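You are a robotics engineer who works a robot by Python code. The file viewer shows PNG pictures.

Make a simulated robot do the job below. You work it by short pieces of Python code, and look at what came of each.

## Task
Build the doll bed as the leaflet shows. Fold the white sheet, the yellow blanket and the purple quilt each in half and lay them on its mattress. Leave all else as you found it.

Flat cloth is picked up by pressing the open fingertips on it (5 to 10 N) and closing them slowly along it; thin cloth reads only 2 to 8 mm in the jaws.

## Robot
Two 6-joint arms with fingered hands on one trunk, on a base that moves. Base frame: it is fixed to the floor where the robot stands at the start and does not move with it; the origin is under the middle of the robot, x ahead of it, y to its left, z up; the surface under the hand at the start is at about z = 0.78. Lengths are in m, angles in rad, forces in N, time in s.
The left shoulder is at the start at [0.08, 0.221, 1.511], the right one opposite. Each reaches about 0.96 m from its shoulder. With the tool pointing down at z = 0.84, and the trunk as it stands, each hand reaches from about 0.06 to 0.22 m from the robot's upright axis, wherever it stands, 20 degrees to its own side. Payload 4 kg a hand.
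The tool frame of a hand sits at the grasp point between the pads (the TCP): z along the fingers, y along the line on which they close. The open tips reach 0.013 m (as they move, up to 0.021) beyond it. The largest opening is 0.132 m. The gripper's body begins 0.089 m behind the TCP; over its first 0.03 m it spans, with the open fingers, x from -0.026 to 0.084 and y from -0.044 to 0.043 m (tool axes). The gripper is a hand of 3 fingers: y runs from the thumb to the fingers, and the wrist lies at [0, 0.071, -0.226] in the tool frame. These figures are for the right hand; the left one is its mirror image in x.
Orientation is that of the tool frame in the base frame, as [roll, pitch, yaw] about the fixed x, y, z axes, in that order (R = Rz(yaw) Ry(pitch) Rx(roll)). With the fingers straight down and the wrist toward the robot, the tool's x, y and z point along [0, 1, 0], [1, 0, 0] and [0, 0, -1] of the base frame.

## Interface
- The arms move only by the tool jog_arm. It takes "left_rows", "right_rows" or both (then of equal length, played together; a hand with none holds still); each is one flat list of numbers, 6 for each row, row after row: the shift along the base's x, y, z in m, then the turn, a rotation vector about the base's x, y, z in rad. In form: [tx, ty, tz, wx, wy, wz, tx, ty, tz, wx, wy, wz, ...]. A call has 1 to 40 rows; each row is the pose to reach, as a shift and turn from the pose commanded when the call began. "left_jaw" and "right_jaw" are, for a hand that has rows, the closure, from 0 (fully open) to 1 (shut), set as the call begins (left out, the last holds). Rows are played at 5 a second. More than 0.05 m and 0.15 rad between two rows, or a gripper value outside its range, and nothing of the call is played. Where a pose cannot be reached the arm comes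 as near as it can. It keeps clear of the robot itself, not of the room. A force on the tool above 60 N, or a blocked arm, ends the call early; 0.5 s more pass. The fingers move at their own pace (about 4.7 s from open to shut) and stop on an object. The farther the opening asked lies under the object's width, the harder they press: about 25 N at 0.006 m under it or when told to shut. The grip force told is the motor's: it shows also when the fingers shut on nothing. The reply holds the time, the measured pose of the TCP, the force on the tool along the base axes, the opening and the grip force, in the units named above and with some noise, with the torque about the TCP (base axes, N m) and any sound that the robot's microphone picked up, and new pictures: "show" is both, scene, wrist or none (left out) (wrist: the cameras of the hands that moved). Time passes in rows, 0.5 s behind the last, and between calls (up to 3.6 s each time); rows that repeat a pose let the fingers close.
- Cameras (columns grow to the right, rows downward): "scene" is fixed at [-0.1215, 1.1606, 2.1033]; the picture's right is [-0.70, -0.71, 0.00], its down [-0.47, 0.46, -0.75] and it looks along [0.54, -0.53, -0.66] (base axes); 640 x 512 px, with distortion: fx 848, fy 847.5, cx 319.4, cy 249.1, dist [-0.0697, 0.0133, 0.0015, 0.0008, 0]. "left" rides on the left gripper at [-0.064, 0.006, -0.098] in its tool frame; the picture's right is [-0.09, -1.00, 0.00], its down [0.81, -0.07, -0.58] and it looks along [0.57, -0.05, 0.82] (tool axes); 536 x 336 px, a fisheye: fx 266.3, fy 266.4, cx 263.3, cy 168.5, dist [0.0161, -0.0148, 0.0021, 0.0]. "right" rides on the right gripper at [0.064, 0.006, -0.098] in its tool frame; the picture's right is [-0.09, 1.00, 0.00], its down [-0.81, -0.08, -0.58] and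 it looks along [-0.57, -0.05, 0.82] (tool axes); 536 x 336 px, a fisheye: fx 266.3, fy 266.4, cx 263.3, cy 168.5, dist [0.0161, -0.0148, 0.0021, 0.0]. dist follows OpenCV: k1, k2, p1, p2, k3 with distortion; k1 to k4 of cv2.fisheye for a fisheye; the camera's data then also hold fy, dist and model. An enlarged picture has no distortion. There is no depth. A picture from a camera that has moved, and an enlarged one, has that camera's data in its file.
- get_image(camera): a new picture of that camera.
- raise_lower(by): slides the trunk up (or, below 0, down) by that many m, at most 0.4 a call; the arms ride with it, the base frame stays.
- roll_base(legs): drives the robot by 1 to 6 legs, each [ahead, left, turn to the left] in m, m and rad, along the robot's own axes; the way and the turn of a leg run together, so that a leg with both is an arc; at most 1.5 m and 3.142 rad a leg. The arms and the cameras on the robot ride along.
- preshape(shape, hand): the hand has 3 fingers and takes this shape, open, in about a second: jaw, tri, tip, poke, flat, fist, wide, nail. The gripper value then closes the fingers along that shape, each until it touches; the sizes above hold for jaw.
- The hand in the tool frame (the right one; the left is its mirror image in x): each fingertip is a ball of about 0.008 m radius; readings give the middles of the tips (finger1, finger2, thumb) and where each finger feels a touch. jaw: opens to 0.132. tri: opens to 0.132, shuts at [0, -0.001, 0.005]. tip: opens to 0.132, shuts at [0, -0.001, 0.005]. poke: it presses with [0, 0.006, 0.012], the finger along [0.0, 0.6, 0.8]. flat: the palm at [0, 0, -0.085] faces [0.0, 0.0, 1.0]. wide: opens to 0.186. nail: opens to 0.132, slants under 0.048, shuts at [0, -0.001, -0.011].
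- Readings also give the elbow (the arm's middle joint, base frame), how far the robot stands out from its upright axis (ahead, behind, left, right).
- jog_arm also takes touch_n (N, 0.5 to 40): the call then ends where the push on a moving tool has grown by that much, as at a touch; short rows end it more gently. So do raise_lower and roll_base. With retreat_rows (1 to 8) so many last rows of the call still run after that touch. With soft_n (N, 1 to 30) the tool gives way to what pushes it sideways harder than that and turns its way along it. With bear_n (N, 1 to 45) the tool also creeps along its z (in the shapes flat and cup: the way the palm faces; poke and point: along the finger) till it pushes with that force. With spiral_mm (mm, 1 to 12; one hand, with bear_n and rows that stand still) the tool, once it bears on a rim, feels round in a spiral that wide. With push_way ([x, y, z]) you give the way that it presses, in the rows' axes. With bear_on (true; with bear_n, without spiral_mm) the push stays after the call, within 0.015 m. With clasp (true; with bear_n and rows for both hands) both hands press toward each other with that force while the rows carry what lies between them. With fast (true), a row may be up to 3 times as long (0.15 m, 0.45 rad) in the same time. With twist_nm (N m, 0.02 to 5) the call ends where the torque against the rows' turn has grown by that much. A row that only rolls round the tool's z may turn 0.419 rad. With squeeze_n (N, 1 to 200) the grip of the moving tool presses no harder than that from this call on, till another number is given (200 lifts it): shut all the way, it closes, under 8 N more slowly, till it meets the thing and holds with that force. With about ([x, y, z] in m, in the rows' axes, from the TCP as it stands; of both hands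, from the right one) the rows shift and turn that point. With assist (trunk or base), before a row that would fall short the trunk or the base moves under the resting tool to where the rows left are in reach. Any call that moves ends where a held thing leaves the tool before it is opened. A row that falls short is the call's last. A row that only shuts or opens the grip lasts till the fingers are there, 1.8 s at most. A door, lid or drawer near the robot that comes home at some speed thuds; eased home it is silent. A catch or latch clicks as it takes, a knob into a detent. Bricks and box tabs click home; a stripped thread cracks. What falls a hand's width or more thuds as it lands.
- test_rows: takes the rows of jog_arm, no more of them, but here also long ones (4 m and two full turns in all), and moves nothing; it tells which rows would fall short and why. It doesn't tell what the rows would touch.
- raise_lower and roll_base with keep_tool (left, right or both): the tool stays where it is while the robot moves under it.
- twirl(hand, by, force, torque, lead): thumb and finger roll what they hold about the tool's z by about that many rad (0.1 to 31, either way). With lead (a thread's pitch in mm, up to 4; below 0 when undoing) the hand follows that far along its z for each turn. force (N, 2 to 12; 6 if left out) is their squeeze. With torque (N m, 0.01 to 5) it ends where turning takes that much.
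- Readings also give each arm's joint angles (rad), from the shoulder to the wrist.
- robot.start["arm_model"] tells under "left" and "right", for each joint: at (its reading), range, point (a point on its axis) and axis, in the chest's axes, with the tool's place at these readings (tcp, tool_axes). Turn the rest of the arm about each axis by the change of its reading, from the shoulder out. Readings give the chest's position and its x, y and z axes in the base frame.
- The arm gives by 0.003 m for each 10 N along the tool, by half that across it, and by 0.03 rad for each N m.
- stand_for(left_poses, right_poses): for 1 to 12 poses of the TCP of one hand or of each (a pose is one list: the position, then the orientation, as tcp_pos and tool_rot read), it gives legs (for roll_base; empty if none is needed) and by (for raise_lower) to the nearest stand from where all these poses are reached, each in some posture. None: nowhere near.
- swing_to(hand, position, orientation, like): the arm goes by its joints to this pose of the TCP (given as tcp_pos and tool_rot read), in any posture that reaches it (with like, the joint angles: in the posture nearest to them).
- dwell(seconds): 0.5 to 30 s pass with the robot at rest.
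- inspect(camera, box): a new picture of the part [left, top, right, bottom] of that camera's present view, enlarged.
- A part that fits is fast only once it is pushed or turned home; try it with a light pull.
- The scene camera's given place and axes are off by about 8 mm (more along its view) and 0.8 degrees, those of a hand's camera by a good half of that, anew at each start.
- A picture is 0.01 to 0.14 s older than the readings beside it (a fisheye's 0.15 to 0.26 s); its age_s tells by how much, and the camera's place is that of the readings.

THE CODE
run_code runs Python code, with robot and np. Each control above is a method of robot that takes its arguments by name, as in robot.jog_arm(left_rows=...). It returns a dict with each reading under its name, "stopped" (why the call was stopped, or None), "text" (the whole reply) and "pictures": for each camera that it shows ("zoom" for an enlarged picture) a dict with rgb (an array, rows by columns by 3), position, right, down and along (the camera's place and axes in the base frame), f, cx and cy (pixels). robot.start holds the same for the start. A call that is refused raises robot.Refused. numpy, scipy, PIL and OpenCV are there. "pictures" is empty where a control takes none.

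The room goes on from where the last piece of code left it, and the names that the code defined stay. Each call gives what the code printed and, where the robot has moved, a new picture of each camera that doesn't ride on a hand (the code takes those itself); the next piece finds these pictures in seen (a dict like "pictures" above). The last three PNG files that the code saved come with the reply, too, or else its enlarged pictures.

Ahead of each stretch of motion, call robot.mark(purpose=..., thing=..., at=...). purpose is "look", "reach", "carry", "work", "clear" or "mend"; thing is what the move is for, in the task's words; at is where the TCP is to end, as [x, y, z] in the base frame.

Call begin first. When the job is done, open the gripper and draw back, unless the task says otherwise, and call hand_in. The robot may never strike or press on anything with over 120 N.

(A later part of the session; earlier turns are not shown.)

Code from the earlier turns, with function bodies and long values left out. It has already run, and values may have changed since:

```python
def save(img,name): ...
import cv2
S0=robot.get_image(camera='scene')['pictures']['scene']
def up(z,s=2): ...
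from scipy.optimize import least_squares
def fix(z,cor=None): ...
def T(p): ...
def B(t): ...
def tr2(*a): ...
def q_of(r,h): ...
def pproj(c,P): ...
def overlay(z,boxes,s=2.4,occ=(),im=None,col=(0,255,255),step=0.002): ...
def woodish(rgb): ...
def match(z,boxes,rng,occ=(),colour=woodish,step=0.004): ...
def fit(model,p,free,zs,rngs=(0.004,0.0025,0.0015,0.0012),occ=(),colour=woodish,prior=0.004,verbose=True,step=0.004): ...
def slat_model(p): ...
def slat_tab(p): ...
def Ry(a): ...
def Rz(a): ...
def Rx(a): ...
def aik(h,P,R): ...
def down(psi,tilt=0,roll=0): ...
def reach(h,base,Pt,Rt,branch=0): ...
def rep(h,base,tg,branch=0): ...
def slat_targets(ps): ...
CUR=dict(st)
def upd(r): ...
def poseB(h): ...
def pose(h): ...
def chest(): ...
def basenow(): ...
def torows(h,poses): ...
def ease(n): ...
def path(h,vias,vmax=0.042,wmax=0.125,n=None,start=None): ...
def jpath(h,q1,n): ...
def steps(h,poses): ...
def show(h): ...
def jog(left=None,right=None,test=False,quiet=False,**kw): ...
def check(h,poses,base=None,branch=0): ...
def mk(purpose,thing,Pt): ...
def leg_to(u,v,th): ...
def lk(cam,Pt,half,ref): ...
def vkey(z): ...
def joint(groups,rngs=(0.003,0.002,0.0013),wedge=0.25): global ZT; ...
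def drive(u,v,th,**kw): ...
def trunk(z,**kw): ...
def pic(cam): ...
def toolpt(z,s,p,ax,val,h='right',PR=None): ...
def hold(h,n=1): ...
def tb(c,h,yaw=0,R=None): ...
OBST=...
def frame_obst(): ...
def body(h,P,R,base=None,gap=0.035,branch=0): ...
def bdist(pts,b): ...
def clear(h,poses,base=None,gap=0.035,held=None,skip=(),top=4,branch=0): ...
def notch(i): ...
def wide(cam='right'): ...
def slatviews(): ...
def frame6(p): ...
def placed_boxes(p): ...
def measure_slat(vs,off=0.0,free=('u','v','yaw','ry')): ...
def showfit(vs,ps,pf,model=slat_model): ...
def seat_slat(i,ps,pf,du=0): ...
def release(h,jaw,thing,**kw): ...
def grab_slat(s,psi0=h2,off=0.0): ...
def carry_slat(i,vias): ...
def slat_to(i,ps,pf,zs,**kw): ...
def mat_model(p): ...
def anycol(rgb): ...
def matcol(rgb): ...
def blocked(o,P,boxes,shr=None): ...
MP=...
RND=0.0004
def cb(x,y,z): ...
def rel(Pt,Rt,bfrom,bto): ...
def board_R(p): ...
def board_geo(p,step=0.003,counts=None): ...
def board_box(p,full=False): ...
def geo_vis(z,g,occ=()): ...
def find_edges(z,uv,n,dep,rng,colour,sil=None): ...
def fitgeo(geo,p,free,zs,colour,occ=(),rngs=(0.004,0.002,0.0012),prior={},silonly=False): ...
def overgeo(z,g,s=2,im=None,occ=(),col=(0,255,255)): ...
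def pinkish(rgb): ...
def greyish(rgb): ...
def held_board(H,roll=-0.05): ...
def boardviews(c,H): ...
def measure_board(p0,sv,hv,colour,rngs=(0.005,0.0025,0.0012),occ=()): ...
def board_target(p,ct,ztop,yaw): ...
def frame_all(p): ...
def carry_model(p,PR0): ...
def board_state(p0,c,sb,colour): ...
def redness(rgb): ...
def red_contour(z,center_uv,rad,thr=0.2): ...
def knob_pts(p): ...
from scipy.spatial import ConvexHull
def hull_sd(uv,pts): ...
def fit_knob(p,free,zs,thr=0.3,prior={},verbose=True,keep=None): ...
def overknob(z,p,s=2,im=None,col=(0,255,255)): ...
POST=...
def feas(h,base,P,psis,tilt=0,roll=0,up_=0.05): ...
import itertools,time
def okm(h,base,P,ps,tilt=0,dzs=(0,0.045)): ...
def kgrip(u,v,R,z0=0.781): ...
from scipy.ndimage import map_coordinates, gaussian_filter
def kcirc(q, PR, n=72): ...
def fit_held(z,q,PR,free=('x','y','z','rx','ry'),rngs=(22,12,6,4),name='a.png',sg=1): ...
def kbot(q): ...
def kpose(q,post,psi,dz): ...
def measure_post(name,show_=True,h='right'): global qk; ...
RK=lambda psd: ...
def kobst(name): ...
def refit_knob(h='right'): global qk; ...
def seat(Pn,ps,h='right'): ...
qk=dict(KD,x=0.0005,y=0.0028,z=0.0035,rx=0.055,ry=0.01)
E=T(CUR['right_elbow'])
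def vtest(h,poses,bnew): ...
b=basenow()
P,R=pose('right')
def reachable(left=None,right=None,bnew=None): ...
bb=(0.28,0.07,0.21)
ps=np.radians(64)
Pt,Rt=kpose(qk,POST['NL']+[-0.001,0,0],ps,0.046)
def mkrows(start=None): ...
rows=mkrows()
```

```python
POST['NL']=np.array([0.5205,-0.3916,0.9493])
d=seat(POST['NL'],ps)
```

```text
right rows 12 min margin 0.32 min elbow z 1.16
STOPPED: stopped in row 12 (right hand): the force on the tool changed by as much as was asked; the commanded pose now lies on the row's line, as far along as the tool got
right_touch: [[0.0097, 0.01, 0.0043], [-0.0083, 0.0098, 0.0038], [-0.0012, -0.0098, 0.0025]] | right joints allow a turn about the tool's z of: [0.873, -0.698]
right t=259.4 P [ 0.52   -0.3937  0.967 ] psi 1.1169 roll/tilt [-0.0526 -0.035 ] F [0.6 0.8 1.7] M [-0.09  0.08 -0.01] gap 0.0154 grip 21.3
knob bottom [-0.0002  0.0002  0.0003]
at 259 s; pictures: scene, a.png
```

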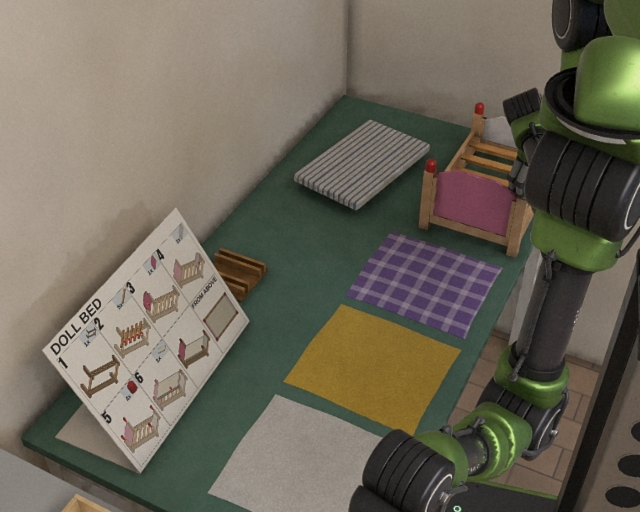

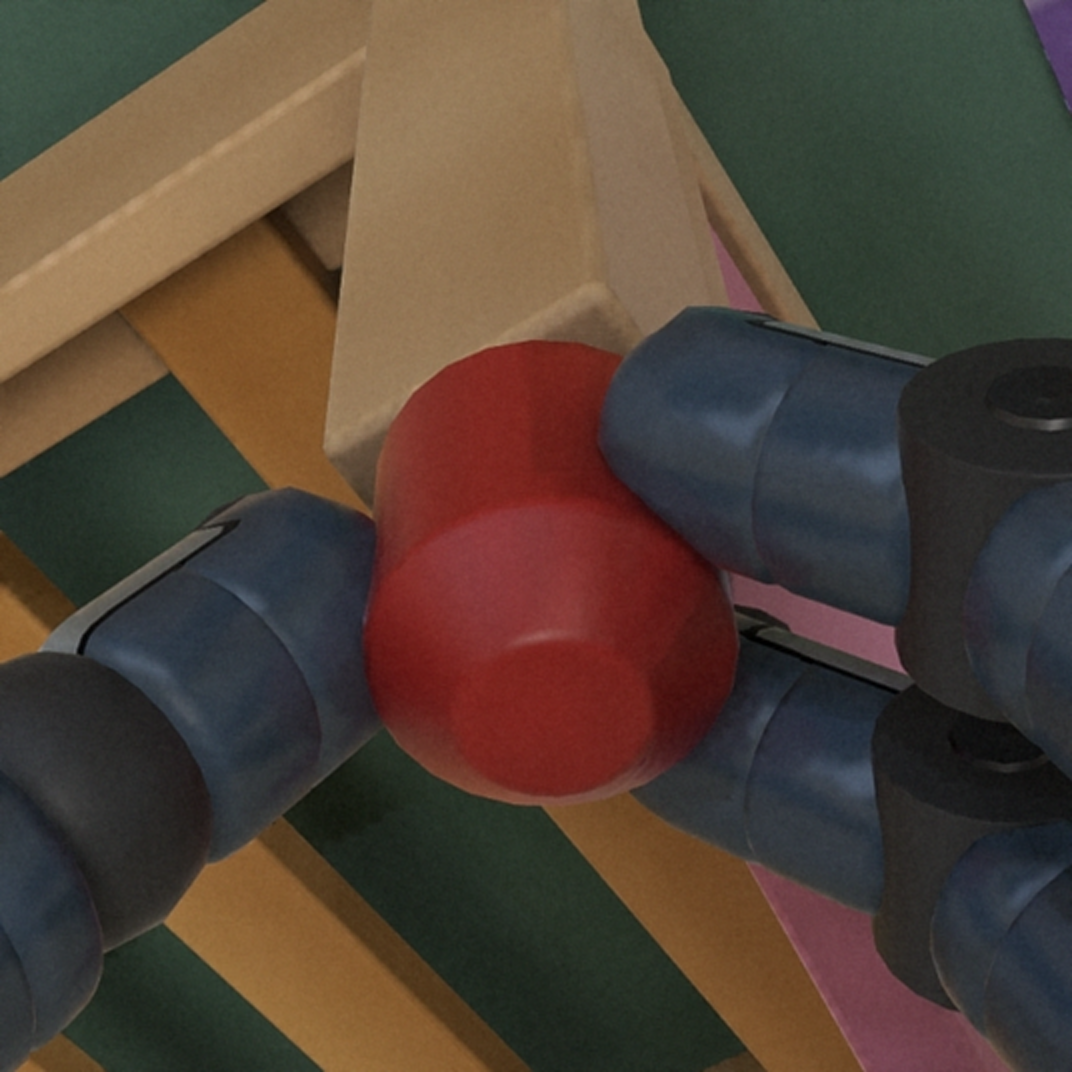

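```python
release('right',0.70,'red knob'); kobst('NL')
print(RND)
def mcorner(sa,sb,p=None,h=0):
    p=p or MP; return np.array([p['u'],p['v'],p['z']])+Rz(p['yaw'])@[sa*p['W']/2,sb*p['L']/2,h]
ZM=[lk('scene',mcorner(a,b_),0.045,S0) for a,b_ in ((1,1),(-1,1),(1,-1),(-1,-1))]
RND=0.0015
save(np.vstack([np.hstack([overlay(z,mat_model(MP),s=1.2) for z in ZM[:2]]),np.hstack([overlay(z,mat_model(MP),s=1.2) for z in ZM[2:]])]),'a.png')
zz=lk('scene',[MP['u'],MP['v'],MP['z']],0.23,S0); save(up(zz,2),'b.png')
```

```text
left_mean force: [-1.49, -0.19, -5.85] | right_mean force: [0.46, 0.52, 0.93] | right joints allow a turn about the tool's z of: [0.873, -0.698]
right t=260.6 P [ 0.5198 -0.3935  0.9669] psi 1.1170 roll/tilt [-0.0545 -0.037 ] F [0.8 0.1 0.4] M [-0.    0.12 -0.01] gap 0.0409 grip 0.0
0.0004
at 261 s; pictures: scene, a.png, b.png
```

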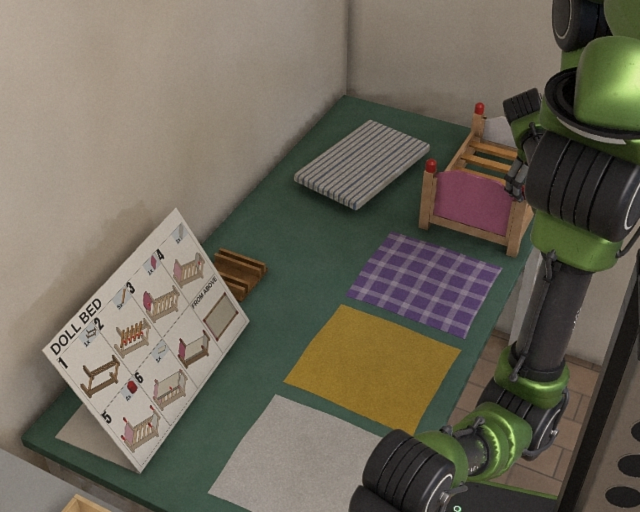

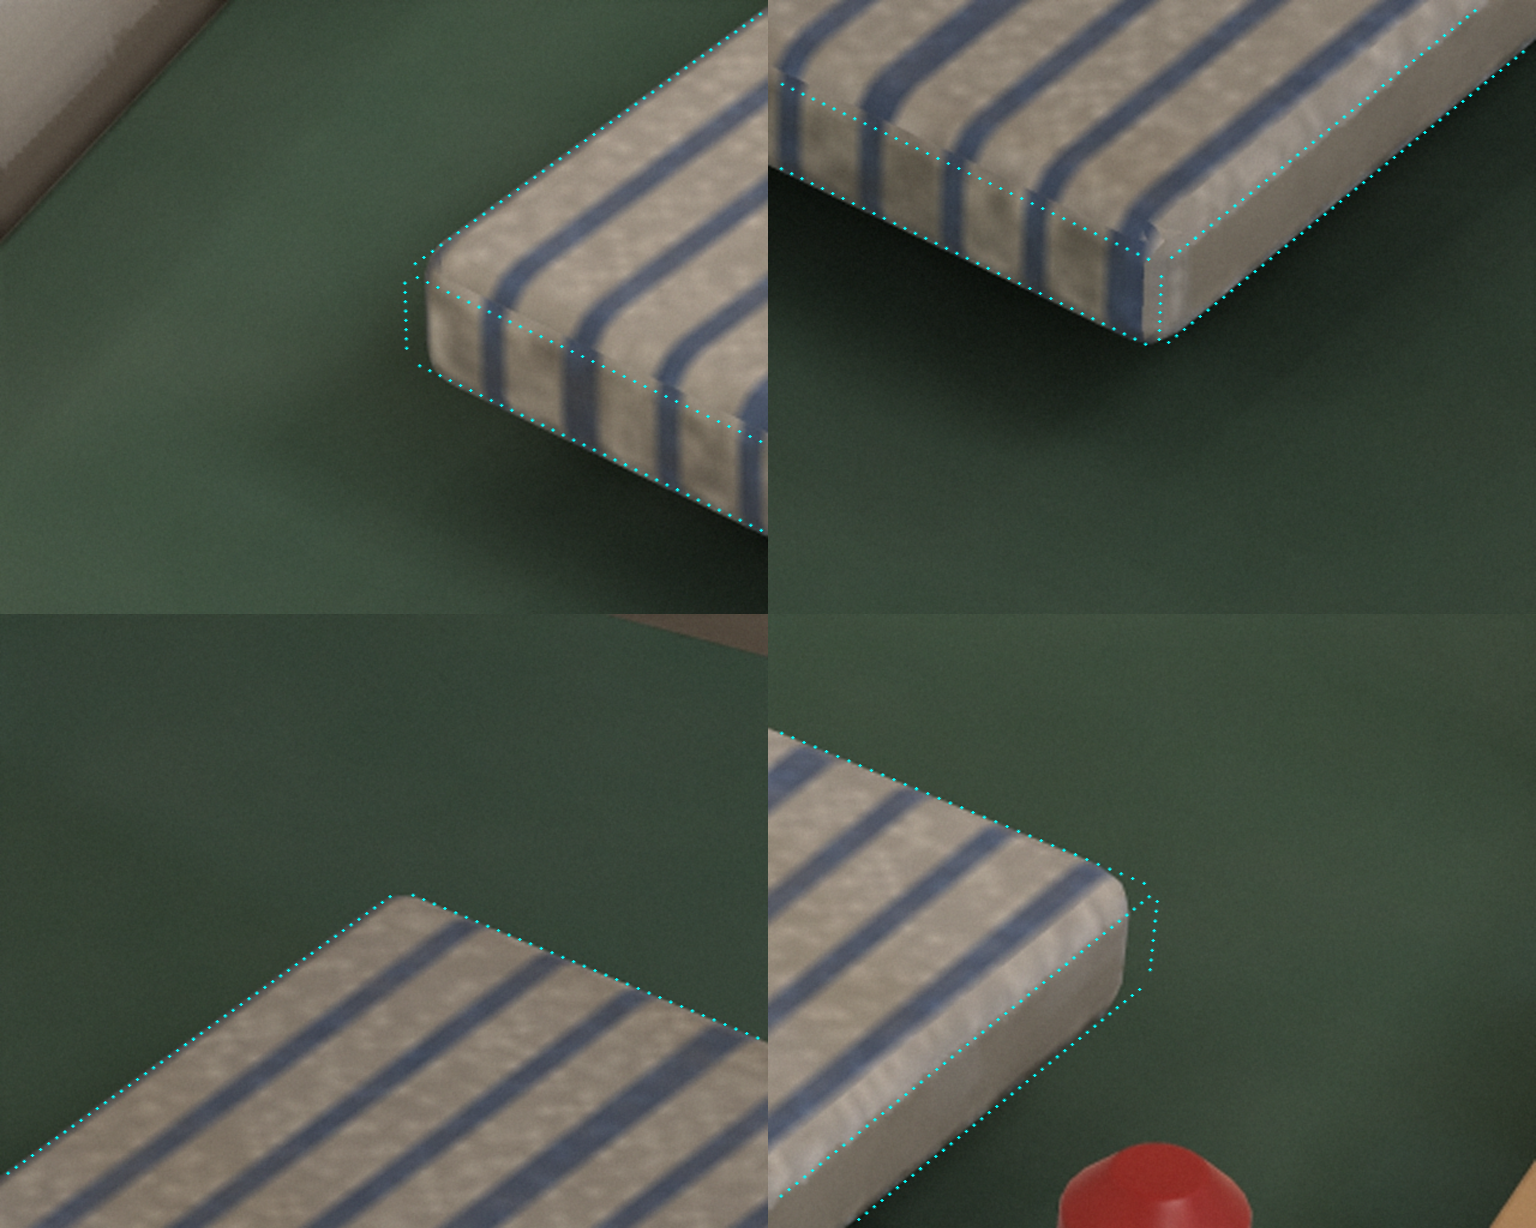

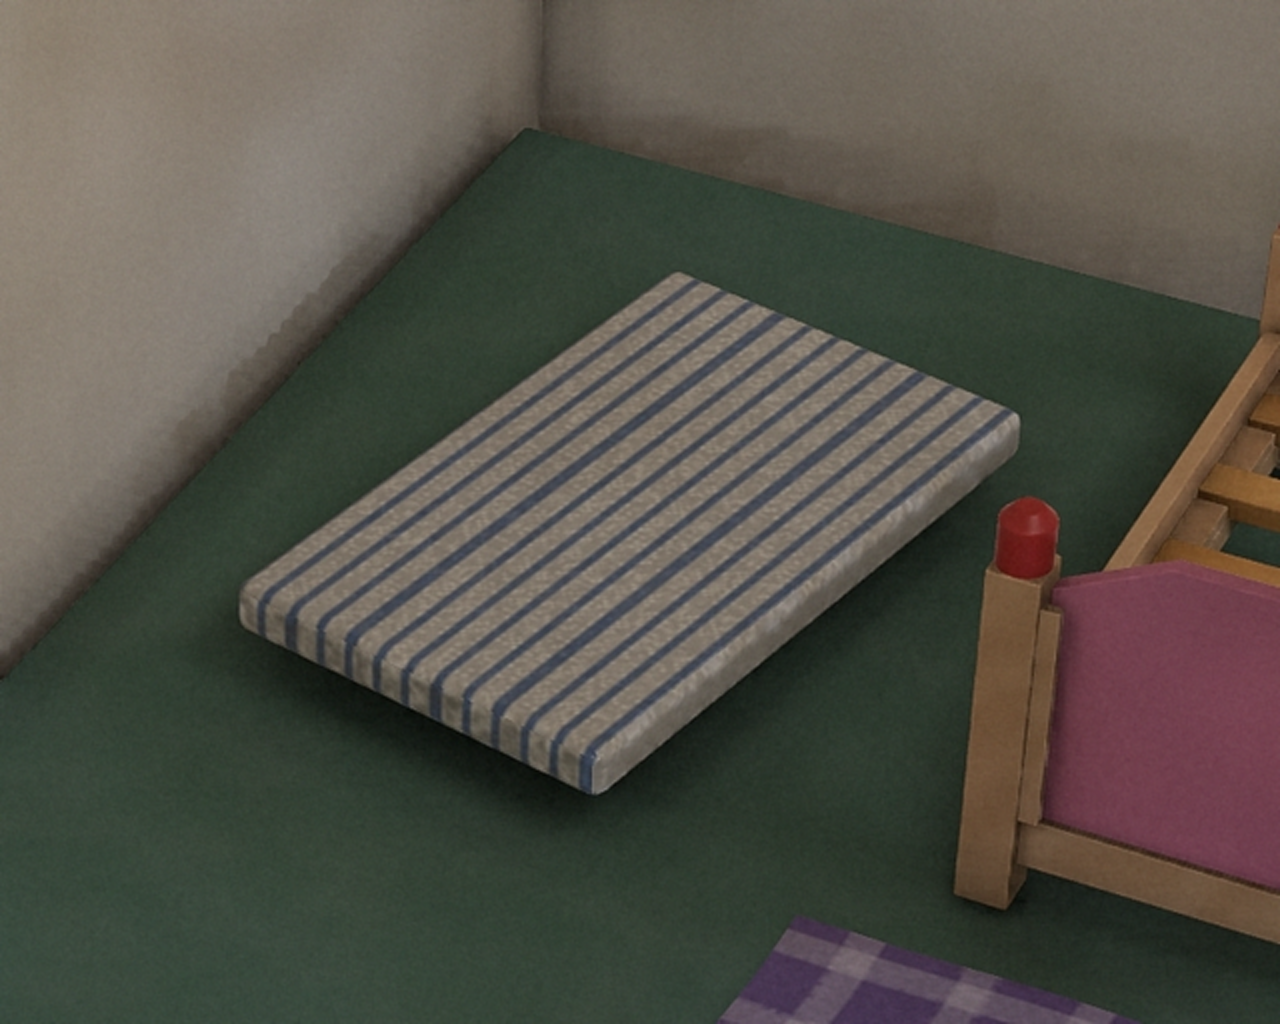

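```python
zw=pic('right'); save(up(zw,2),'a.png')
zh=lk('right',[MP['u'],MP['v'],MP['z']],0.2,zw); save(up(zh,2),'b.png'); print(zh['rgb'].shape)
```

```text
(536, 536, 3)
at 261 s; pictures: a.png, b.png
```

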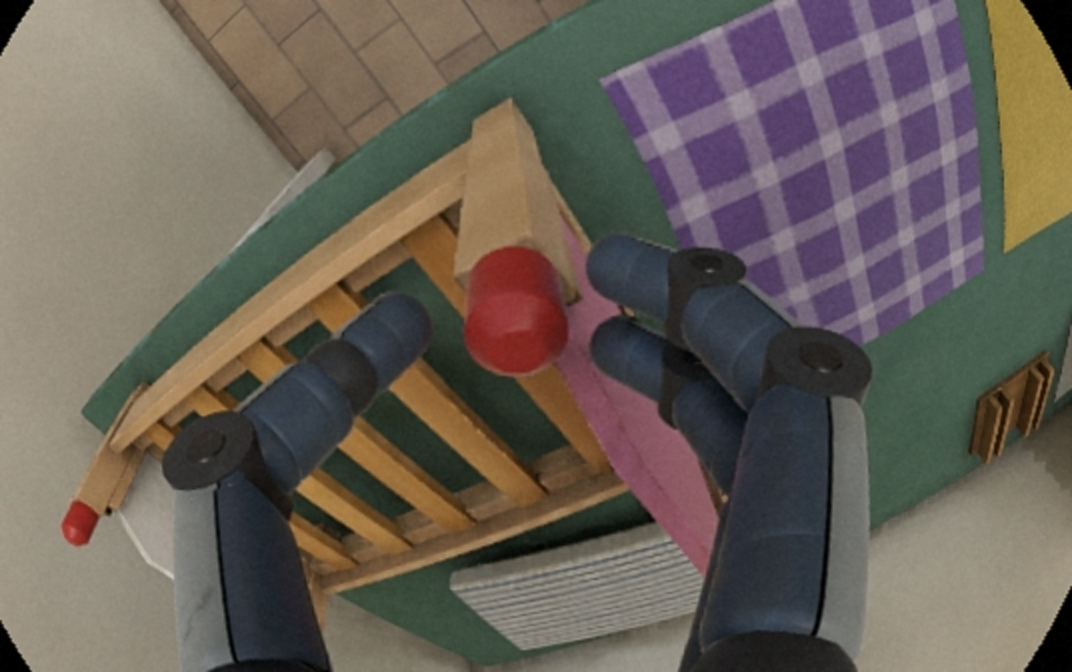

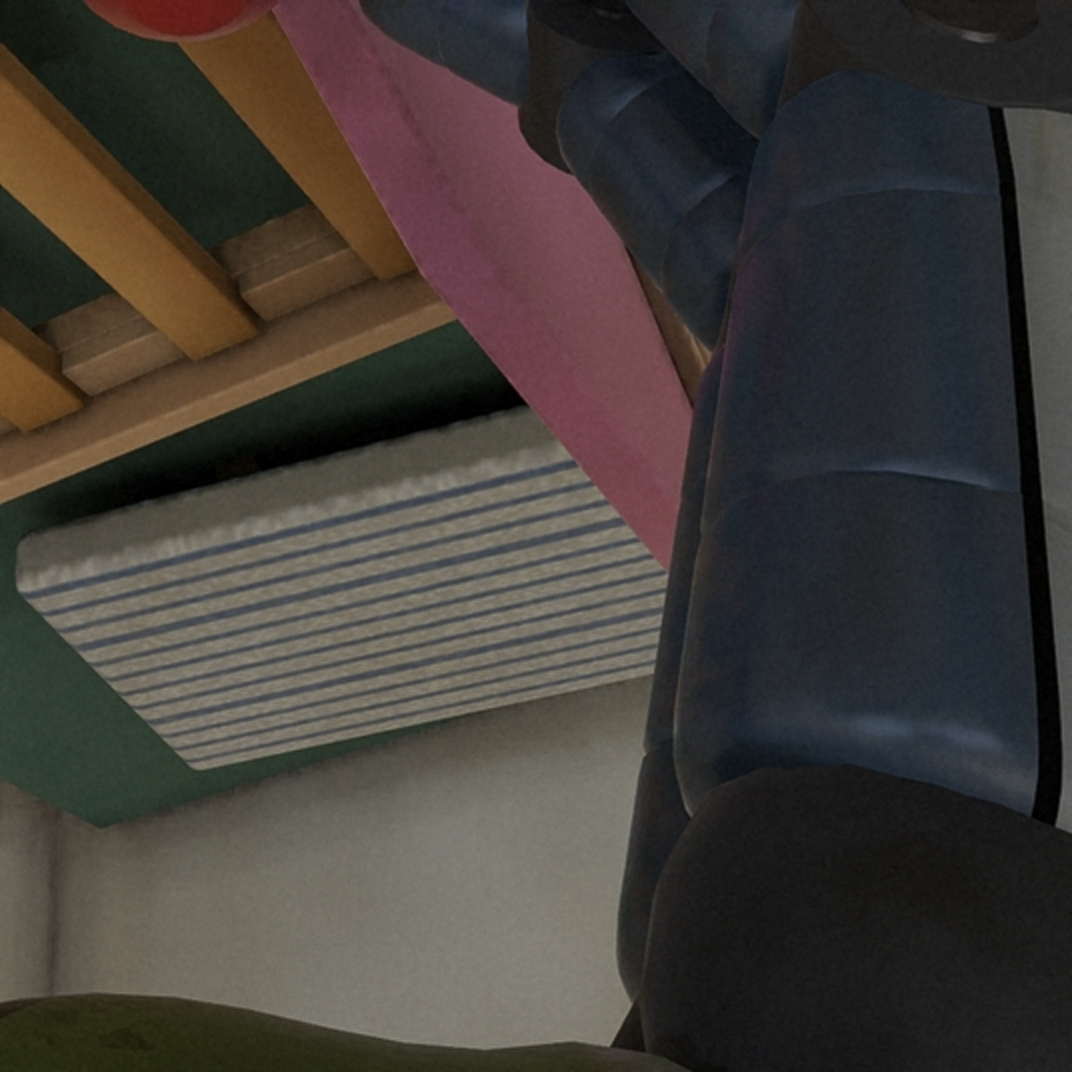

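```python
_i=np.arange(160)+0.5; _ph=np.arccos(1-2*_i/160); _th=np.pi*(1+5**0.5)*_i
SPH=np.vstack([np.c_[np.cos(_th)*np.sin(_ph),np.sin(_th)*np.sin(_ph),np.cos(_ph)],np.eye(3),-np.eye(3)])
def mrot(p): return Rz(p['yaw'])@Ry(p.get('ry',0))@Rx(p.get('rx',0))
def mpts(p):
    hs=np.array([p['W'],p['L'],p['H']])/2-p['r']
    L=np.vstack([hs*s+p['r']*SPH[(SPH*s>=-1e-9).all(1)] for s in np.array(list(itertools.product((-1,1),repeat=3)))])
    return B(np.array([p['u'],p['v'],p['z']])+L@mrot(p).T)
def mhull(c,p):
    P=mpts(p); uv,d=pproj(c,P); k=d>0.02; uv=uv[k]; d=d[k]; H=ConvexHull(uv); return uv[H.vertices],d[H.vertices]
def greenish(col): return (col[...,1]>col[...,0]*1.12)|(col.max(-1)<32)
def medges(z,p,rng,outside=greenish,n=90):
    c=fix(z); V,d=mhull(c,p); img=z['rgb'].astype(float); G=np.stack([gaussian_filter(img[...,k],1.0) for k in range(3)],-1); Hh,W=img.shape[:2]
    V2=np.roll(V,-1,0); d2=np.roll(d,-1); out=[]; ctr=V.mean(0)
    for a,b_,da,db in zip(V,V2,d,d2):
        L=np.linalg.norm(b_-a); 
        if L<1e-6: continue
        nn=np.array([b_[1]-a[1],a[0]-b_[0]])/L
        if (a-ctr)@nn<0: nn=-nn
        m=int(min(400,max(1,L//9)))
        for t in (np.arange(m)+0.5)/m:
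            x=a+(b_-a)*t; dep=1/((1-t)/da+t/db); rp=max(3,rng*c['f']/dep); s=np.arange(-rp-3,rp+3.01,0.5); pts=x+s[:,None]*nn
            if pts.min()<3 or pts[:,0].max()>W-4 or pts[:,1].max()>Hh-4: continue
            prof=np.stack([map_coordinates(G[...,k],[pts[:,1],pts[:,0]],order=1) for k in range(3)],-1)
            g=prof[:-4,0]-prof[4:,0]; k=g.argmax()
            if g[k]<4 or k<2 or k>len(g)-3: continue
            if not outside(prof[min(k+9,len(prof)-1)]): continue
            ci=prof[max(k-6,0)]
            if ci[0]>1.35*ci[2]+6 or ci[0]>1.25*ci[1]: continue
            out.append((*pts[k+2],dep))
    return np.array(out).reshape(-1,3)
def fit_mat(p,free,zs,rngs=(0.004,0.002,0.0015),prior={},outside=greenish):
    p=dict(p); p0=dict(p); cs=[fix(z) for z in zs]
    for rng in rngs:
        E=[medges(z,p,rng,outside) for z in zs]
        def f(x):
            q=dict(p); q.update(zip(free,x)); r=[]
            for c,e in zip(cs,E):
                if len(e): r.append(hull_sd(mhull(c,q)[0],e[:,:2])/np.hypot(0.5,0.0004*c['f']/e[:,2]))
            r.append(np.array([(q[k]-p0[k])/prior.get(k,0.05 if k in('yaw','rx','ry') else 0.005) for k in free])); return np.concatenate(r)
        s=least_squares(f,[p[k] for k in free],loss='cauchy',x_scale=[0.005 if k in('yaw','rx','ry') else 0.001 for k in free],max_nfev=25); p.update(zip(free,s.x))
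    print('n',[len(e) for e in E],'med %.2f'%np.median(np.abs(s.fun)),{k:round(float(p[k]),4) for k in free}); p['_E']=E
    return p
def overmat(z,p,s=2,E=None):
    im=up(z,s).copy(); V,_=mhull(fix(z),p); cv2.polylines(im,[np.round(np.clip((V+0.5)*s-0.5,-3e4,3e4)*16).astype(np.int32)],True,(0,255,255),1,cv2.LINE_AA,4)
    if E is not None:
        for e in E: cv2.circle(im,(int((e[0]+0.5)*s),int((e[1]+0.5)*s)),2,(255,255,0),-1)
    return im
MR=dict(MP,r=0.006,H=0.024,L=0.331,W=0.201)
zh2=lk('right',mcorner(-1,-0.6),0.1,zw)
MR=fit_mat(MR,['u','v','z','yaw','W','L','H','r'],ZM+[zz,zh,zh2])
save(np.vstack([np.hstack([overmat(z,MR,1.2) for z in ZM[:2]]),np.hstack([overmat(z,MR,1.2) for z in ZM[2:]])]),'a.png'); save(overmat(zh2,MR,2,MR['_E'][-1]),'b.png')
```

```text
n [75, 82, 55, 66, 119, 62, 103] med 0.39 {'u': 0.9657, 'v': -0.5171, 'z': 0.8178, 'yaw': -0.1906, 'W': 0.1996, 'L': 0.3299, 'H': 0.0253, 'r': 0.0065}
at 261 s; pictures: a.png, b.png
```

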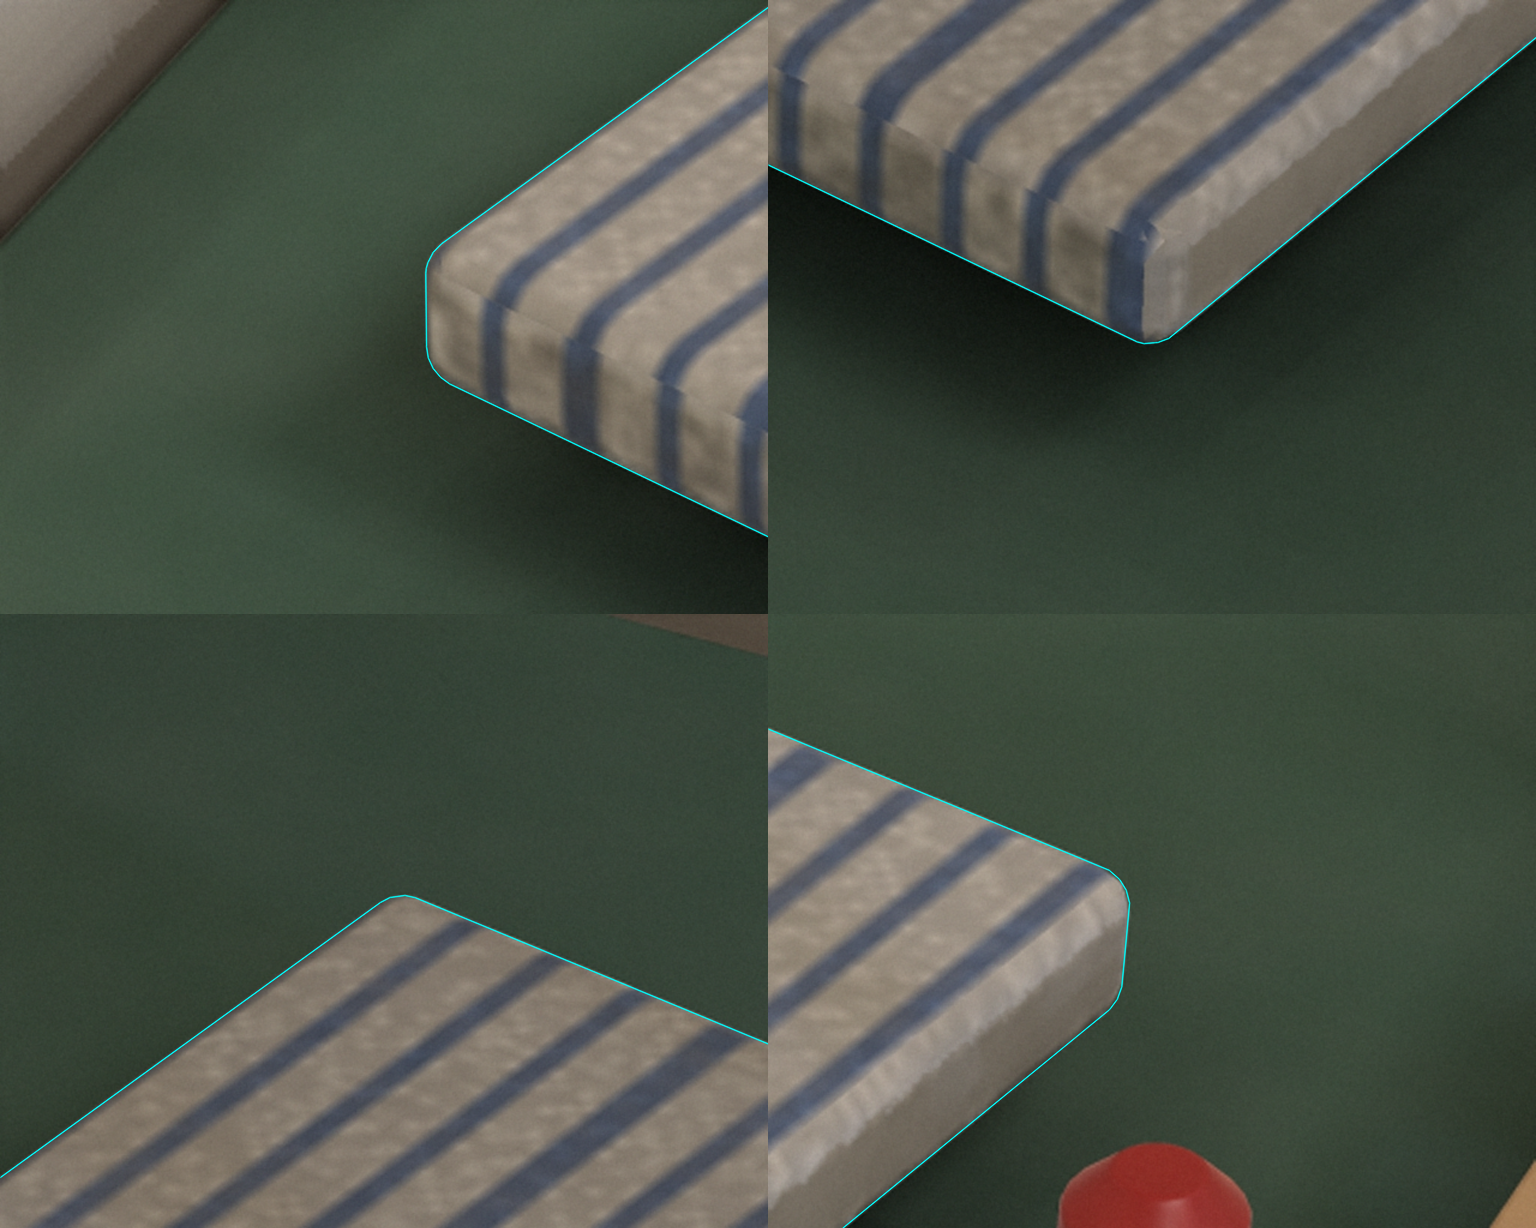

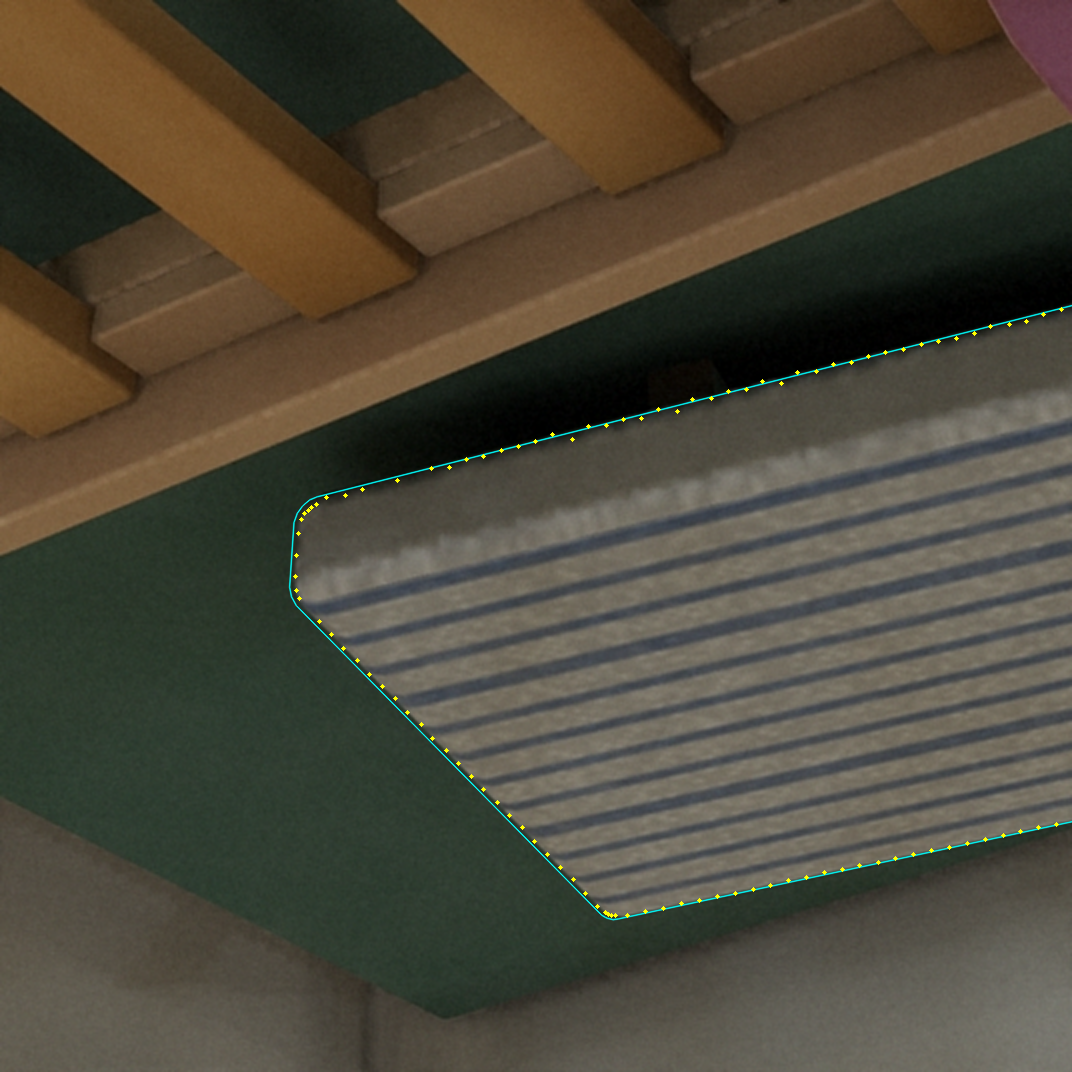

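```python
MR={k:float(v) for k,v in MR.items() if k!='_E'}; MR.update(W=0.200,L=0.330,H=0.025,r=0.0065)
OBST['mattress']=(np.array([MR['u'],MR['v'],MR['z']]),np.array([0.1,0.165,0.0125]),Rz(MR['yaw']))
BEDC=np.array([0.6329,-0.5707,0.8395+0.0125]); BYAW=0.010
def clasp_pose(h,C,yaw,sgn,tilt=0.06,out=0.0,dz=0.003,jawy=0.0745,Rm=None):
    """h='left' far side, 'right' near side; sgn=+1: tool y toward +v"""
    side=1 if h=='left' else -1
    R=down(sgn*np.pi/2); xin=-np.sign((R@[1,0,0])[0]*side)   # tool x sign that points inward
    f=np.array([0.012*xin,jawy-0.0005,0.005]); t=np.array([0,-jawy-0.0005,0.004])
    R=R@Ry(tilt*xin); d=R@(f-t); R=Rz(np.arctan2(d[0]*sgn,d[1]*sgn))@R
    mid=(f+t)/2; P=np.array([side*(0.1+0.008+out),0,dz])-R@mid
    Rm=Rz(yaw) if Rm is None else Rm
    return np.array(C)+Rm@P,Rm@R
MC=np.array([MR['u'],MR['v'],MR['z']])
for h in ('left','right'):
    for sg in (1,-1):
        P,R=clasp_pose(h,[0,0,0],0,sg); print(h,sg,[np.round(P+R@np.array(x),4) for x in ([0.012,0.074,0.005],[-0.012,0.074,0.005],[0,-0.075,0.004])],np.round(R[:,2],3))
KEY=[(MC,MR['yaw']),(MC+[0,0,0.06],MR['yaw']),(np.array([0.80,-0.57,0.96]),-0.05),(BEDC+[0,-0.01,0.11],BYAW),(BEDC+[0,0,0.005],BYAW)]
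def colclear(base,E):
    e=Rz(-base[2])@(E-[base[0],base[1],0]); return np.hypot(max(e[0]+0.05,0),max(abs(e[1])-0.08,0))
def score(h,base,sg):
    m=9;cc=9
    for C,y in KEY:
        r=reach(h,base,*clasp_pose(h,C,y,sg))
        if r is None: return -1,0
        m=min(m,r[1]); cc=min(cc,colclear(base,r[2]))
    return m,cc
res=[]
for u in (0.28,0.33,0.38):
  for v in np.arange(-0.4,0.01,0.05):
    for th in np.arange(-1.3,-0.1,0.15):
      for zc in (1.42,1.47,1.52,1.57):
        b=(u,v,th,zc)
        L={sg:score('left',b,sg) for sg in (1,-1)}; Rr={sg:score('right',b,sg) for sg in (1,-1)}
        for sl in (1,-1):
          for sr in (1,-1):
            if min(L[sl][1],Rr[sr][1])>0.12: res.append((min(L[sl][0],Rr[sr][0]),sl,sr,np.round(b,2),round(L[sl][0],2),round(Rr[sr][0],2)))
res.sort(key=lambda a:-a[0])
for sl in (1,-1):
  for sr in (1,-1):
    for x in [r for r in res if r[1]==sl and r[2]==sr][:5]: print(x)
```

```text
left 1 [array([0.108 , 0.0747, 0.0029]), array([0.1319, 0.0728, 0.0014]), array([ 0.108 , -0.0747,  0.0031])] [-0.06   0.005 -0.998]
left -1 [array([ 0.1319, -0.0728,  0.0014]), array([ 0.108 , -0.0747,  0.0029]), array([0.108 , 0.0747, 0.0031])] [-0.06  -0.005 -0.998]
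right 1 [array([-0.1319,  0.0728,  0.0014]), array([-0.108 ,  0.0747,  0.0029]), array([-0.108 , -0.0747,  0.0031])] [ 0.06   0.005 -0.998]
right -1 [array([-0.108 , -0.0747,  0.0029]), array([-0.1319, -0.0728,  0.0014]), array([-0.108 ,  0.0747,  0.0031])] [ 0.06  -0.005 -0.998]
(np.float64(0.15499674809102304), 1, 1, array([ 0.38, -0.25, -0.85,  1.42]), np.float64(0.27), np.float64(0.15))
(np.float64(0.1297119625650053), 1, 1, array([ 0.38, -0.25, -1.  ,  1.42]), np.float64(0.27), np.float64(0.13))
(np.float64(0.11237366710260713), 1, 1, array([ 0.38, -0.2 , -1.  ,  1.42]), np.float64(0.24), np.float64(0.11))
(np.float64(0.09026786217232097), 1, 1, array([ 0.38, -0.3 , -0.85,  1.42]), np.float64(0.31), np.float64(0.09))
(np.float64(0.07847910929535651), 1, 1, array([ 0.38, -0.35, -0.7 ,  1.47]), np.float64(0.1), np.float64(0.08))
(np.float64(0.1773878499677255), 1, -1, array([ 0.38, -0.4 , -0.7 ,  1.47]), np.float64(0.33), np.float64(0.18))
(np.float64(0.12603952144458797), 1, -1, array([ 0.38, -0.4 , -0.85,  1.47]), np.float64(0.31), np.float64(0.13))
(np.float64(0.05169877508456522), 1, -1, array([ 0.38, -0.4 , -0.7 ,  1.42]), np.float64(0.27), np.float64(0.05))
(np.float64(0.04031250730361213), 1, -1, array([ 0.33, -0.4 , -0.7 ,  1.42]), np.float64(0.18), np.float64(0.04))
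(np.float64(0.018975308359005627), 1, -1, array([ 0.38, -0.35, -0.7 ,  1.47]), np.float64(0.1), np.float64(0.02))
(np.float64(-0.7216158807812323), -1, 1, array([ 0.38, -0.4 , -0.7 ,  1.42]), np.float64(-0.72), np.float64(-0.17))
(np.float64(-0.7349317479598438), -1, 1, array([ 0.38, -0.35, -0.85,  1.42]), np.float64(-0.73), np.float64(0.02))
(np.float64(-0.7388021218954153), -1, 1, array([ 0.38, -0.3 , -1.  ,  1.42]), np.float64(-0.74), np.float64(0.07))
(np.float64(-0.7400550210826493), -1, 1, array([ 0.38, -0.4 , -0.85,  1.42]), np.float64(-0.74), np.float64(-0.11))
(np.float64(-0.607717113734501), -1, -1, array([ 0.38, -0.4 , -0.85,  1.47]), np.float64(-0.61), np.float64(0.13))
(np.float64(-0.6083755172226555), -1, -1, array([ 0.38, -0.4 , -1.  ,  1.47]), np.float64(-0.61), np.float64(-0.05))
(np.float64(-0.61846232936252), -1, -1, array([ 0.38, -0.35, -1.  ,  1.47]), np.float64(-0.62), np.float64(-0.04))
(np.float64(-0.6747051321145121), -1, -1, array([ 0.33, -0.4 , -0.85,  1.42]), np.float64(-0.67), np.float64(0.01))
(np.float64(-0.7216158807812323), -1, -1, array([ 0.38, -0.4 , -0.7 ,  1.42]), np.float64(-0.72), np.float64(0.05))
at 261 s; pictures: none, as the robot has not moved
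```

```python
def score2(h,base,sg,lift):
    m=9;cc=9
    K=[(MC,MR['yaw'],0),(MC+[0,0,0.05],MR['yaw'],0),(MC+[0,0,0.11],MR['yaw'],lift),(np.array([0.80,-0.57,0.962]),-0.05,lift),(BEDC+[0,-0.01,0.11],BYAW,lift),(BEDC+[0,0,0.005],BYAW,lift)]
    for C,y,l in K:
        b=(*base[:3],base[3]+l); r=reach(h,b,*clasp_pose(h,C,y,sg))
        if r is None: return -1,0
        m=min(m,r[1]); cc=min(cc,colclear(b,r[2]))
    return m,cc
for lift in (0,0.11):
  res=[]
  for u in (0.30,0.34,0.38,0.41):
    for v in np.arange(-0.36,0.01,0.04):
      for th in np.arange(-1.2,-0.3,0.1):
        for zc in (1.32,1.36,1.40,1.44,1.47):
          b=(u,v,th,zc); Rr=score2('right',b,1,lift)
          if Rr[0]<0.1 or Rr[1]<0.12: continue
          L=score2('left',b,1,lift)
          if L[1]>0.12: res.append((round(float(min(L[0],Rr[0])),2),np.round(b,2).tolist(),round(float(L[0]),2),round(float(Rr[0]),2)))
  res.sort(key=lambda a:-a[0]); print('lift',lift)
  for uu in (0.30,0.34,0.38,0.41):
    for x in [r for r in res if r[1][0]==uu][:3]: print(x)
```

```text
lift 0
(0.1, [0.34, -0.16, -1.0, 1.32], 0.19, 0.1)
(-0.01, [0.34, -0.2, -0.9, 1.36], -0.01, 0.14)
(0.22, [0.38, -0.2, -1.0, 1.4], 0.22, 0.23)
(0.19, [0.38, -0.24, -0.9, 1.44], 0.19, 0.23)
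(0.18, [0.38, -0.2, -0.9, 1.4], 0.22, 0.18)
(0.24, [0.41, -0.24, -0.9, 1.47], 0.25, 0.24)
(0.22, [0.41, -0.28, -0.9, 1.47], 0.28, 0.22)
(0.22, [0.41, -0.24, -1.0, 1.44], 0.22, 0.22)
lift 0.11
(0.1, [0.3, -0.32, -0.8, 1.32], 0.33, 0.1)
(0.09, [0.3, -0.28, -0.8, 1.32], 0.09, 0.17)
(0.29, [0.34, -0.24, -0.9, 1.36], 0.33, 0.29)
(0.28, [0.34, -0.2, -0.9, 1.32], 0.3, 0.28)
(0.27, [0.34, -0.2, -1.0, 1.32], 0.32, 0.27)
(0.35, [0.38, -0.24, -0.9, 1.4], 0.36, 0.35)
(0.32, [0.38, -0.32, -0.8, 1.44], 0.41, 0.32)
(0.32, [0.38, -0.24, -1.1, 1.36], 0.34, 0.32)
(0.35, [0.41, -0.28, -1.1, 1.4], 0.35, 0.35)
(0.34, [0.41, -0.28, -0.9, 1.44], 0.37, 0.34)
(0.34, [0.41, -0.24, -1.0, 1.44], 0.34, 0.34)
at 261 s; pictures: none, as the robot has not moved
```

```python
bM=(0.38,-0.24,-0.93); zM=1.41; b0=basenow()
for h in ('left','right'):
    rep(h,(*bM,zM),{h+' pick':clasp_pose(h,MC,MR['yaw'],1),h+' hov':clasp_pose(h,MC+[0,0,0.09],MR['yaw'],1,out=0.015)})
    rep(h,(*bM,zM+0.11),{h+' bedhi':clasp_pose(h,BEDC+[0,0,0.11],BYAW,1),h+' bed':clasp_pose(h,BEDC+[0,0,0.005],BYAW,1)})
    clear(h,[clasp_pose(h,MC,MR['yaw'],1,out=0.012)],(*bM,zM),gap=0.132,top=5)
    clear(h,[clasp_pose(h,BEDC+[0,0,0.005],BYAW,1)],(*bM,zM+0.11),gap=0.132,top=5)
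HR=clasp_pose('right',MC+[0,0,0.08+b0[3]-zM],MR['yaw'],1,out=0.015); print(HR[0])
def arcbase(b0,b1,t):
    dth=b1[2]-b0[2]; d=np.array([b1[0]-b0[0],b1[1]-b0[1],0]); 
    # constant twist arc
    f=(np.exp(1j*dth*t)-1)/(np.exp(1j*dth)-1) if abs(dth)>1e-6 else t
    w=complex(d[0],d[1])*f; return (b0[0]+w.real,b0[1]+w.imag,b0[2]+dth*t)
for t in np.linspace(0,1,6):
    bb=arcbase(b0,bM,t); r=reach('right',(*bb,b0[3]),*HR); print(np.round(bb,2),'m %.2f'%r[1],np.round(r[0],2),'col %.2f'%colclear(bb,r[2]))
```

```text
left pick m=0.44 q=[ 0.39  0.64  0.8   0.71 -1.34  1.73] elbow=[ 0.82 -0.3   1.13] wrist=[ 1.11 -0.47  1.05]
left hov m=0.47 q=[ 0.4   0.65  1.04  0.69 -1.54  1.88] elbow=[ 0.83 -0.3   1.14] wrist=[ 1.12 -0.48  1.14]
left bedhi m=0.38 q=[-0.19 -0.04  1.86  0.4  -1.24  2.62] elbow=[ 0.62 -0.19  1.14] wrist=[ 0.77 -0.5   1.19]
left bed m=0.52 q=[-0.19 -0.04  1.55  0.46 -0.96  2.48] elbow=[ 0.62 -0.2   1.14] wrist=[ 0.77 -0.5   1.09]
  clear: [('wall', 'cam', 0.002, 0), ('wall', 'wrist', 0.009, 0), ('mattress', 'finger', 0.011, 0), ('wall', 'fore', 0.018, 0), ('wall', 'palm', 0.022, 0)]
  clear: [('railF', 'finger', -0.004, 0), ('postFL', 'fore', 0.082, 0), ('postFL', 'finger', 0.083, 0), ('postFR', 'finger', 0.085, 0), ('head', 'fore', 0.091, 0)]
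right pick m=0.36 q=[-0.95  0.68  0.73 -0.71 -1.48 -1.32] elbow=[ 0.52 -0.43  1.14] wrist=[ 0.85 -0.42  1.05]
right hov m=0.27 q=[-0.96  0.58  1.16 -0.72 -1.74 -1.54] elbow=[ 0.49 -0.43  1.12] wrist=[ 0.83 -0.42  1.14]
right bedhi m=0.44 q=[-0.67 -0.33  2.13 -0.63 -1.48 -1.95] elbow=[ 0.17 -0.41  1.15] wrist=[ 0.5  -0.5   1.19]
right bed m=0.75 q=[-0.67 -0.32  1.82 -0.67 -1.24 -1.76] elbow=[ 0.17 -0.42  1.15] wrist=[ 0.5  -0.5   1.09]
  clear: [('mattress', 'finger', 0.011, 0), ('postFL', 'fore', 0.047, 0), ('railF', 'cam', 0.05, 0), ('postFL', 'cam', 0.054, 0), ('postFL', 'wrist', 0.056, 0)]
  clear: [('railN', 'finger', -0.004, 0), ('postNL', 'finger', 0.083, 0), ('postNR', 'finger', 0.084, 0), ('railN', 'palm', 0.092, 0), ('head', 'finger', 0.092, 0)]
[ 0.8388 -0.4926  1.0196]
[0.28 0.07 0.21] m 0.57 [ 0.81  0.39  1.44 -0.59 -1.43 -2.07] col 0.37
[ 0.33  0.02 -0.02] m 0.47 [ 0.46  0.29  1.59 -0.63 -1.54 -2.  ] col 0.33
[ 0.36 -0.04 -0.24] m 0.37 [ 0.08  0.26  1.63 -0.67 -1.64 -1.9 ] col 0.30
[ 0.38 -0.1  -0.47] m 0.29 [-0.3   0.3   1.57 -0.71 -1.71 -1.78] col 0.29
[ 0.39 -0.17 -0.7 ] m 0.26 [-0.65  0.41  1.41 -0.72 -1.75 -1.65] col 0.28
[ 0.38 -0.24 -0.93] m 0.29 [-0.96  0.58  1.13 -0.71 -1.72 -1.52] col 0.27
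at 261 s; pictures: none, as the robot has not moved
```

```python
TL=0.035
def CP(h,C,yaw,out=0.0,db=-0.01,**k):
    Rm=k.pop('Rm',None); Rm=Rz(yaw) if Rm is None else Rm
    return clasp_pose(h,np.array(C)+Rm@[0,db,0],yaw,1,tilt=TL,out=out,Rm=Rm,**k)
HR=CP('right',MC+[0,0,0.085+b0[3]-zM],MR['yaw'],out=0.012)
HLf=(np.array([0.96,-0.42,1.06]),CP('left',MC,MR['yaw'])[1])
qL=reach('left',(*bM,b0[3]),*HLf); print(np.round(qL[0],2),qL[1])
N=22
rl=jpath('left',qL[0],N)
P,R=pose('right')
rr=path('right',[(P+[0.002,0,0.05],None),(np.array([0.62,-0.45,1.03]),RK(72)),HR],n=N)
steps('left',rl); steps('right',rr)
print(check('left',rl),check('right',rr),reachable(rl,rr))
clear('left',rl,gap=0.132); clear('right',rr[3:],gap=0.1)
print(np.round([x[0] for x in rl[::4]],2),np.round(rl[-1][0],2))
for t in np.linspace(0,1,9):
    bb=arcbase(b0,bM,t); Pq,Rq=rel(*rl[-1],bb,b0); print(np.round(Pq,2),end=' '); clear('left',[(Pq,Rq)],(*bb,b0[3]),gap=0.132,top=2)
    bl=body('left',Pq,Rq,(*bb,b0[3]),0.132); br=body('right',*HR,(*bb,b0[3]),0.132)
    print('   arms',round(min(np.linalg.norm(a[1]-c[1])-a[2]-c[2] for a in bl for c in br),3))
```

```text
[ 0.48  0.17  1.88  0.73 -1.85  2.04] 0.16045394094598842
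left rows 22 min margin 0.17 min elbow z 1.15
right rows 22 min margin 0.30 min elbow z 1.15
True True True
  clear: [('bench', 'finger', 0.147, 20), ('leaflet', 'finger', 0.289, 20), ('table', 'elbow', 0.325, 21), ('wall', 'finger', 0.436, 21)]
  clear: [('postFL', 'finger', 0.045, 11), ('postNL', 'finger', 0.049, 0), ('head', 'finger', 0.049, 3), ('railN', 'finger', 0.15, 0)]
[[0.44 0.87 1.29]
 [0.5  0.85 1.24]
 [0.57 0.81 1.18]
 [0.63 0.73 1.12]
 [0.67 0.63 1.08]
 [0.69 0.53 1.06]] [0.69 0.52 1.06]
[0.69 0.52 1.06]   clear: [('bench', 'finger', 0.147, 0), ('leaflet', 'finger', 0.289, 0)]
   arms 0.332
[0.78 0.43 1.06]   clear: [('bench', 'finger', 0.179, 0), ('leaflet', 'finger', 0.219, 0)]
   arms 0.332
[0.85 0.33 1.06]   clear: [('leaflet', 'finger', 0.163, 0), ('bench', 'finger', 0.249, 0)]
   arms 0.332
[0.92 0.21 1.06]   clear: [('leaflet', 'finger', 0.121, 0), ('wall', 'cam', 0.187, 0)]
   arms 0.332
[0.96 0.09 1.06]   clear: [('leaflet', 'cam', 0.11, 0), ('wall', 'cam', 0.138, 0)]
   arms 0.332
[ 0.99 -0.04  1.06]   clear: [('leaflet', 'finger', 0.096, 0), ('wall', 'cam', 0.107, 0)]
   arms 0.307
[ 1.   -0.17  1.06]   clear: [('wall', 'cam', 0.097, 0), ('wall', 'wrist', 0.128, 0)]
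   arms 0.219
[ 0.99 -0.3   1.06]   clear: [('wall', 'cam', 0.106, 0), ('mattress', 'finger', 0.216, 0)]
   arms 0.115
[ 0.96 -0.42  1.06]   clear: [('wall', 'cam', 0.135, 0), ('postFL', 'elbow', 0.18, 0)]
   arms 0.03
at 261 s; pictures: scene
```

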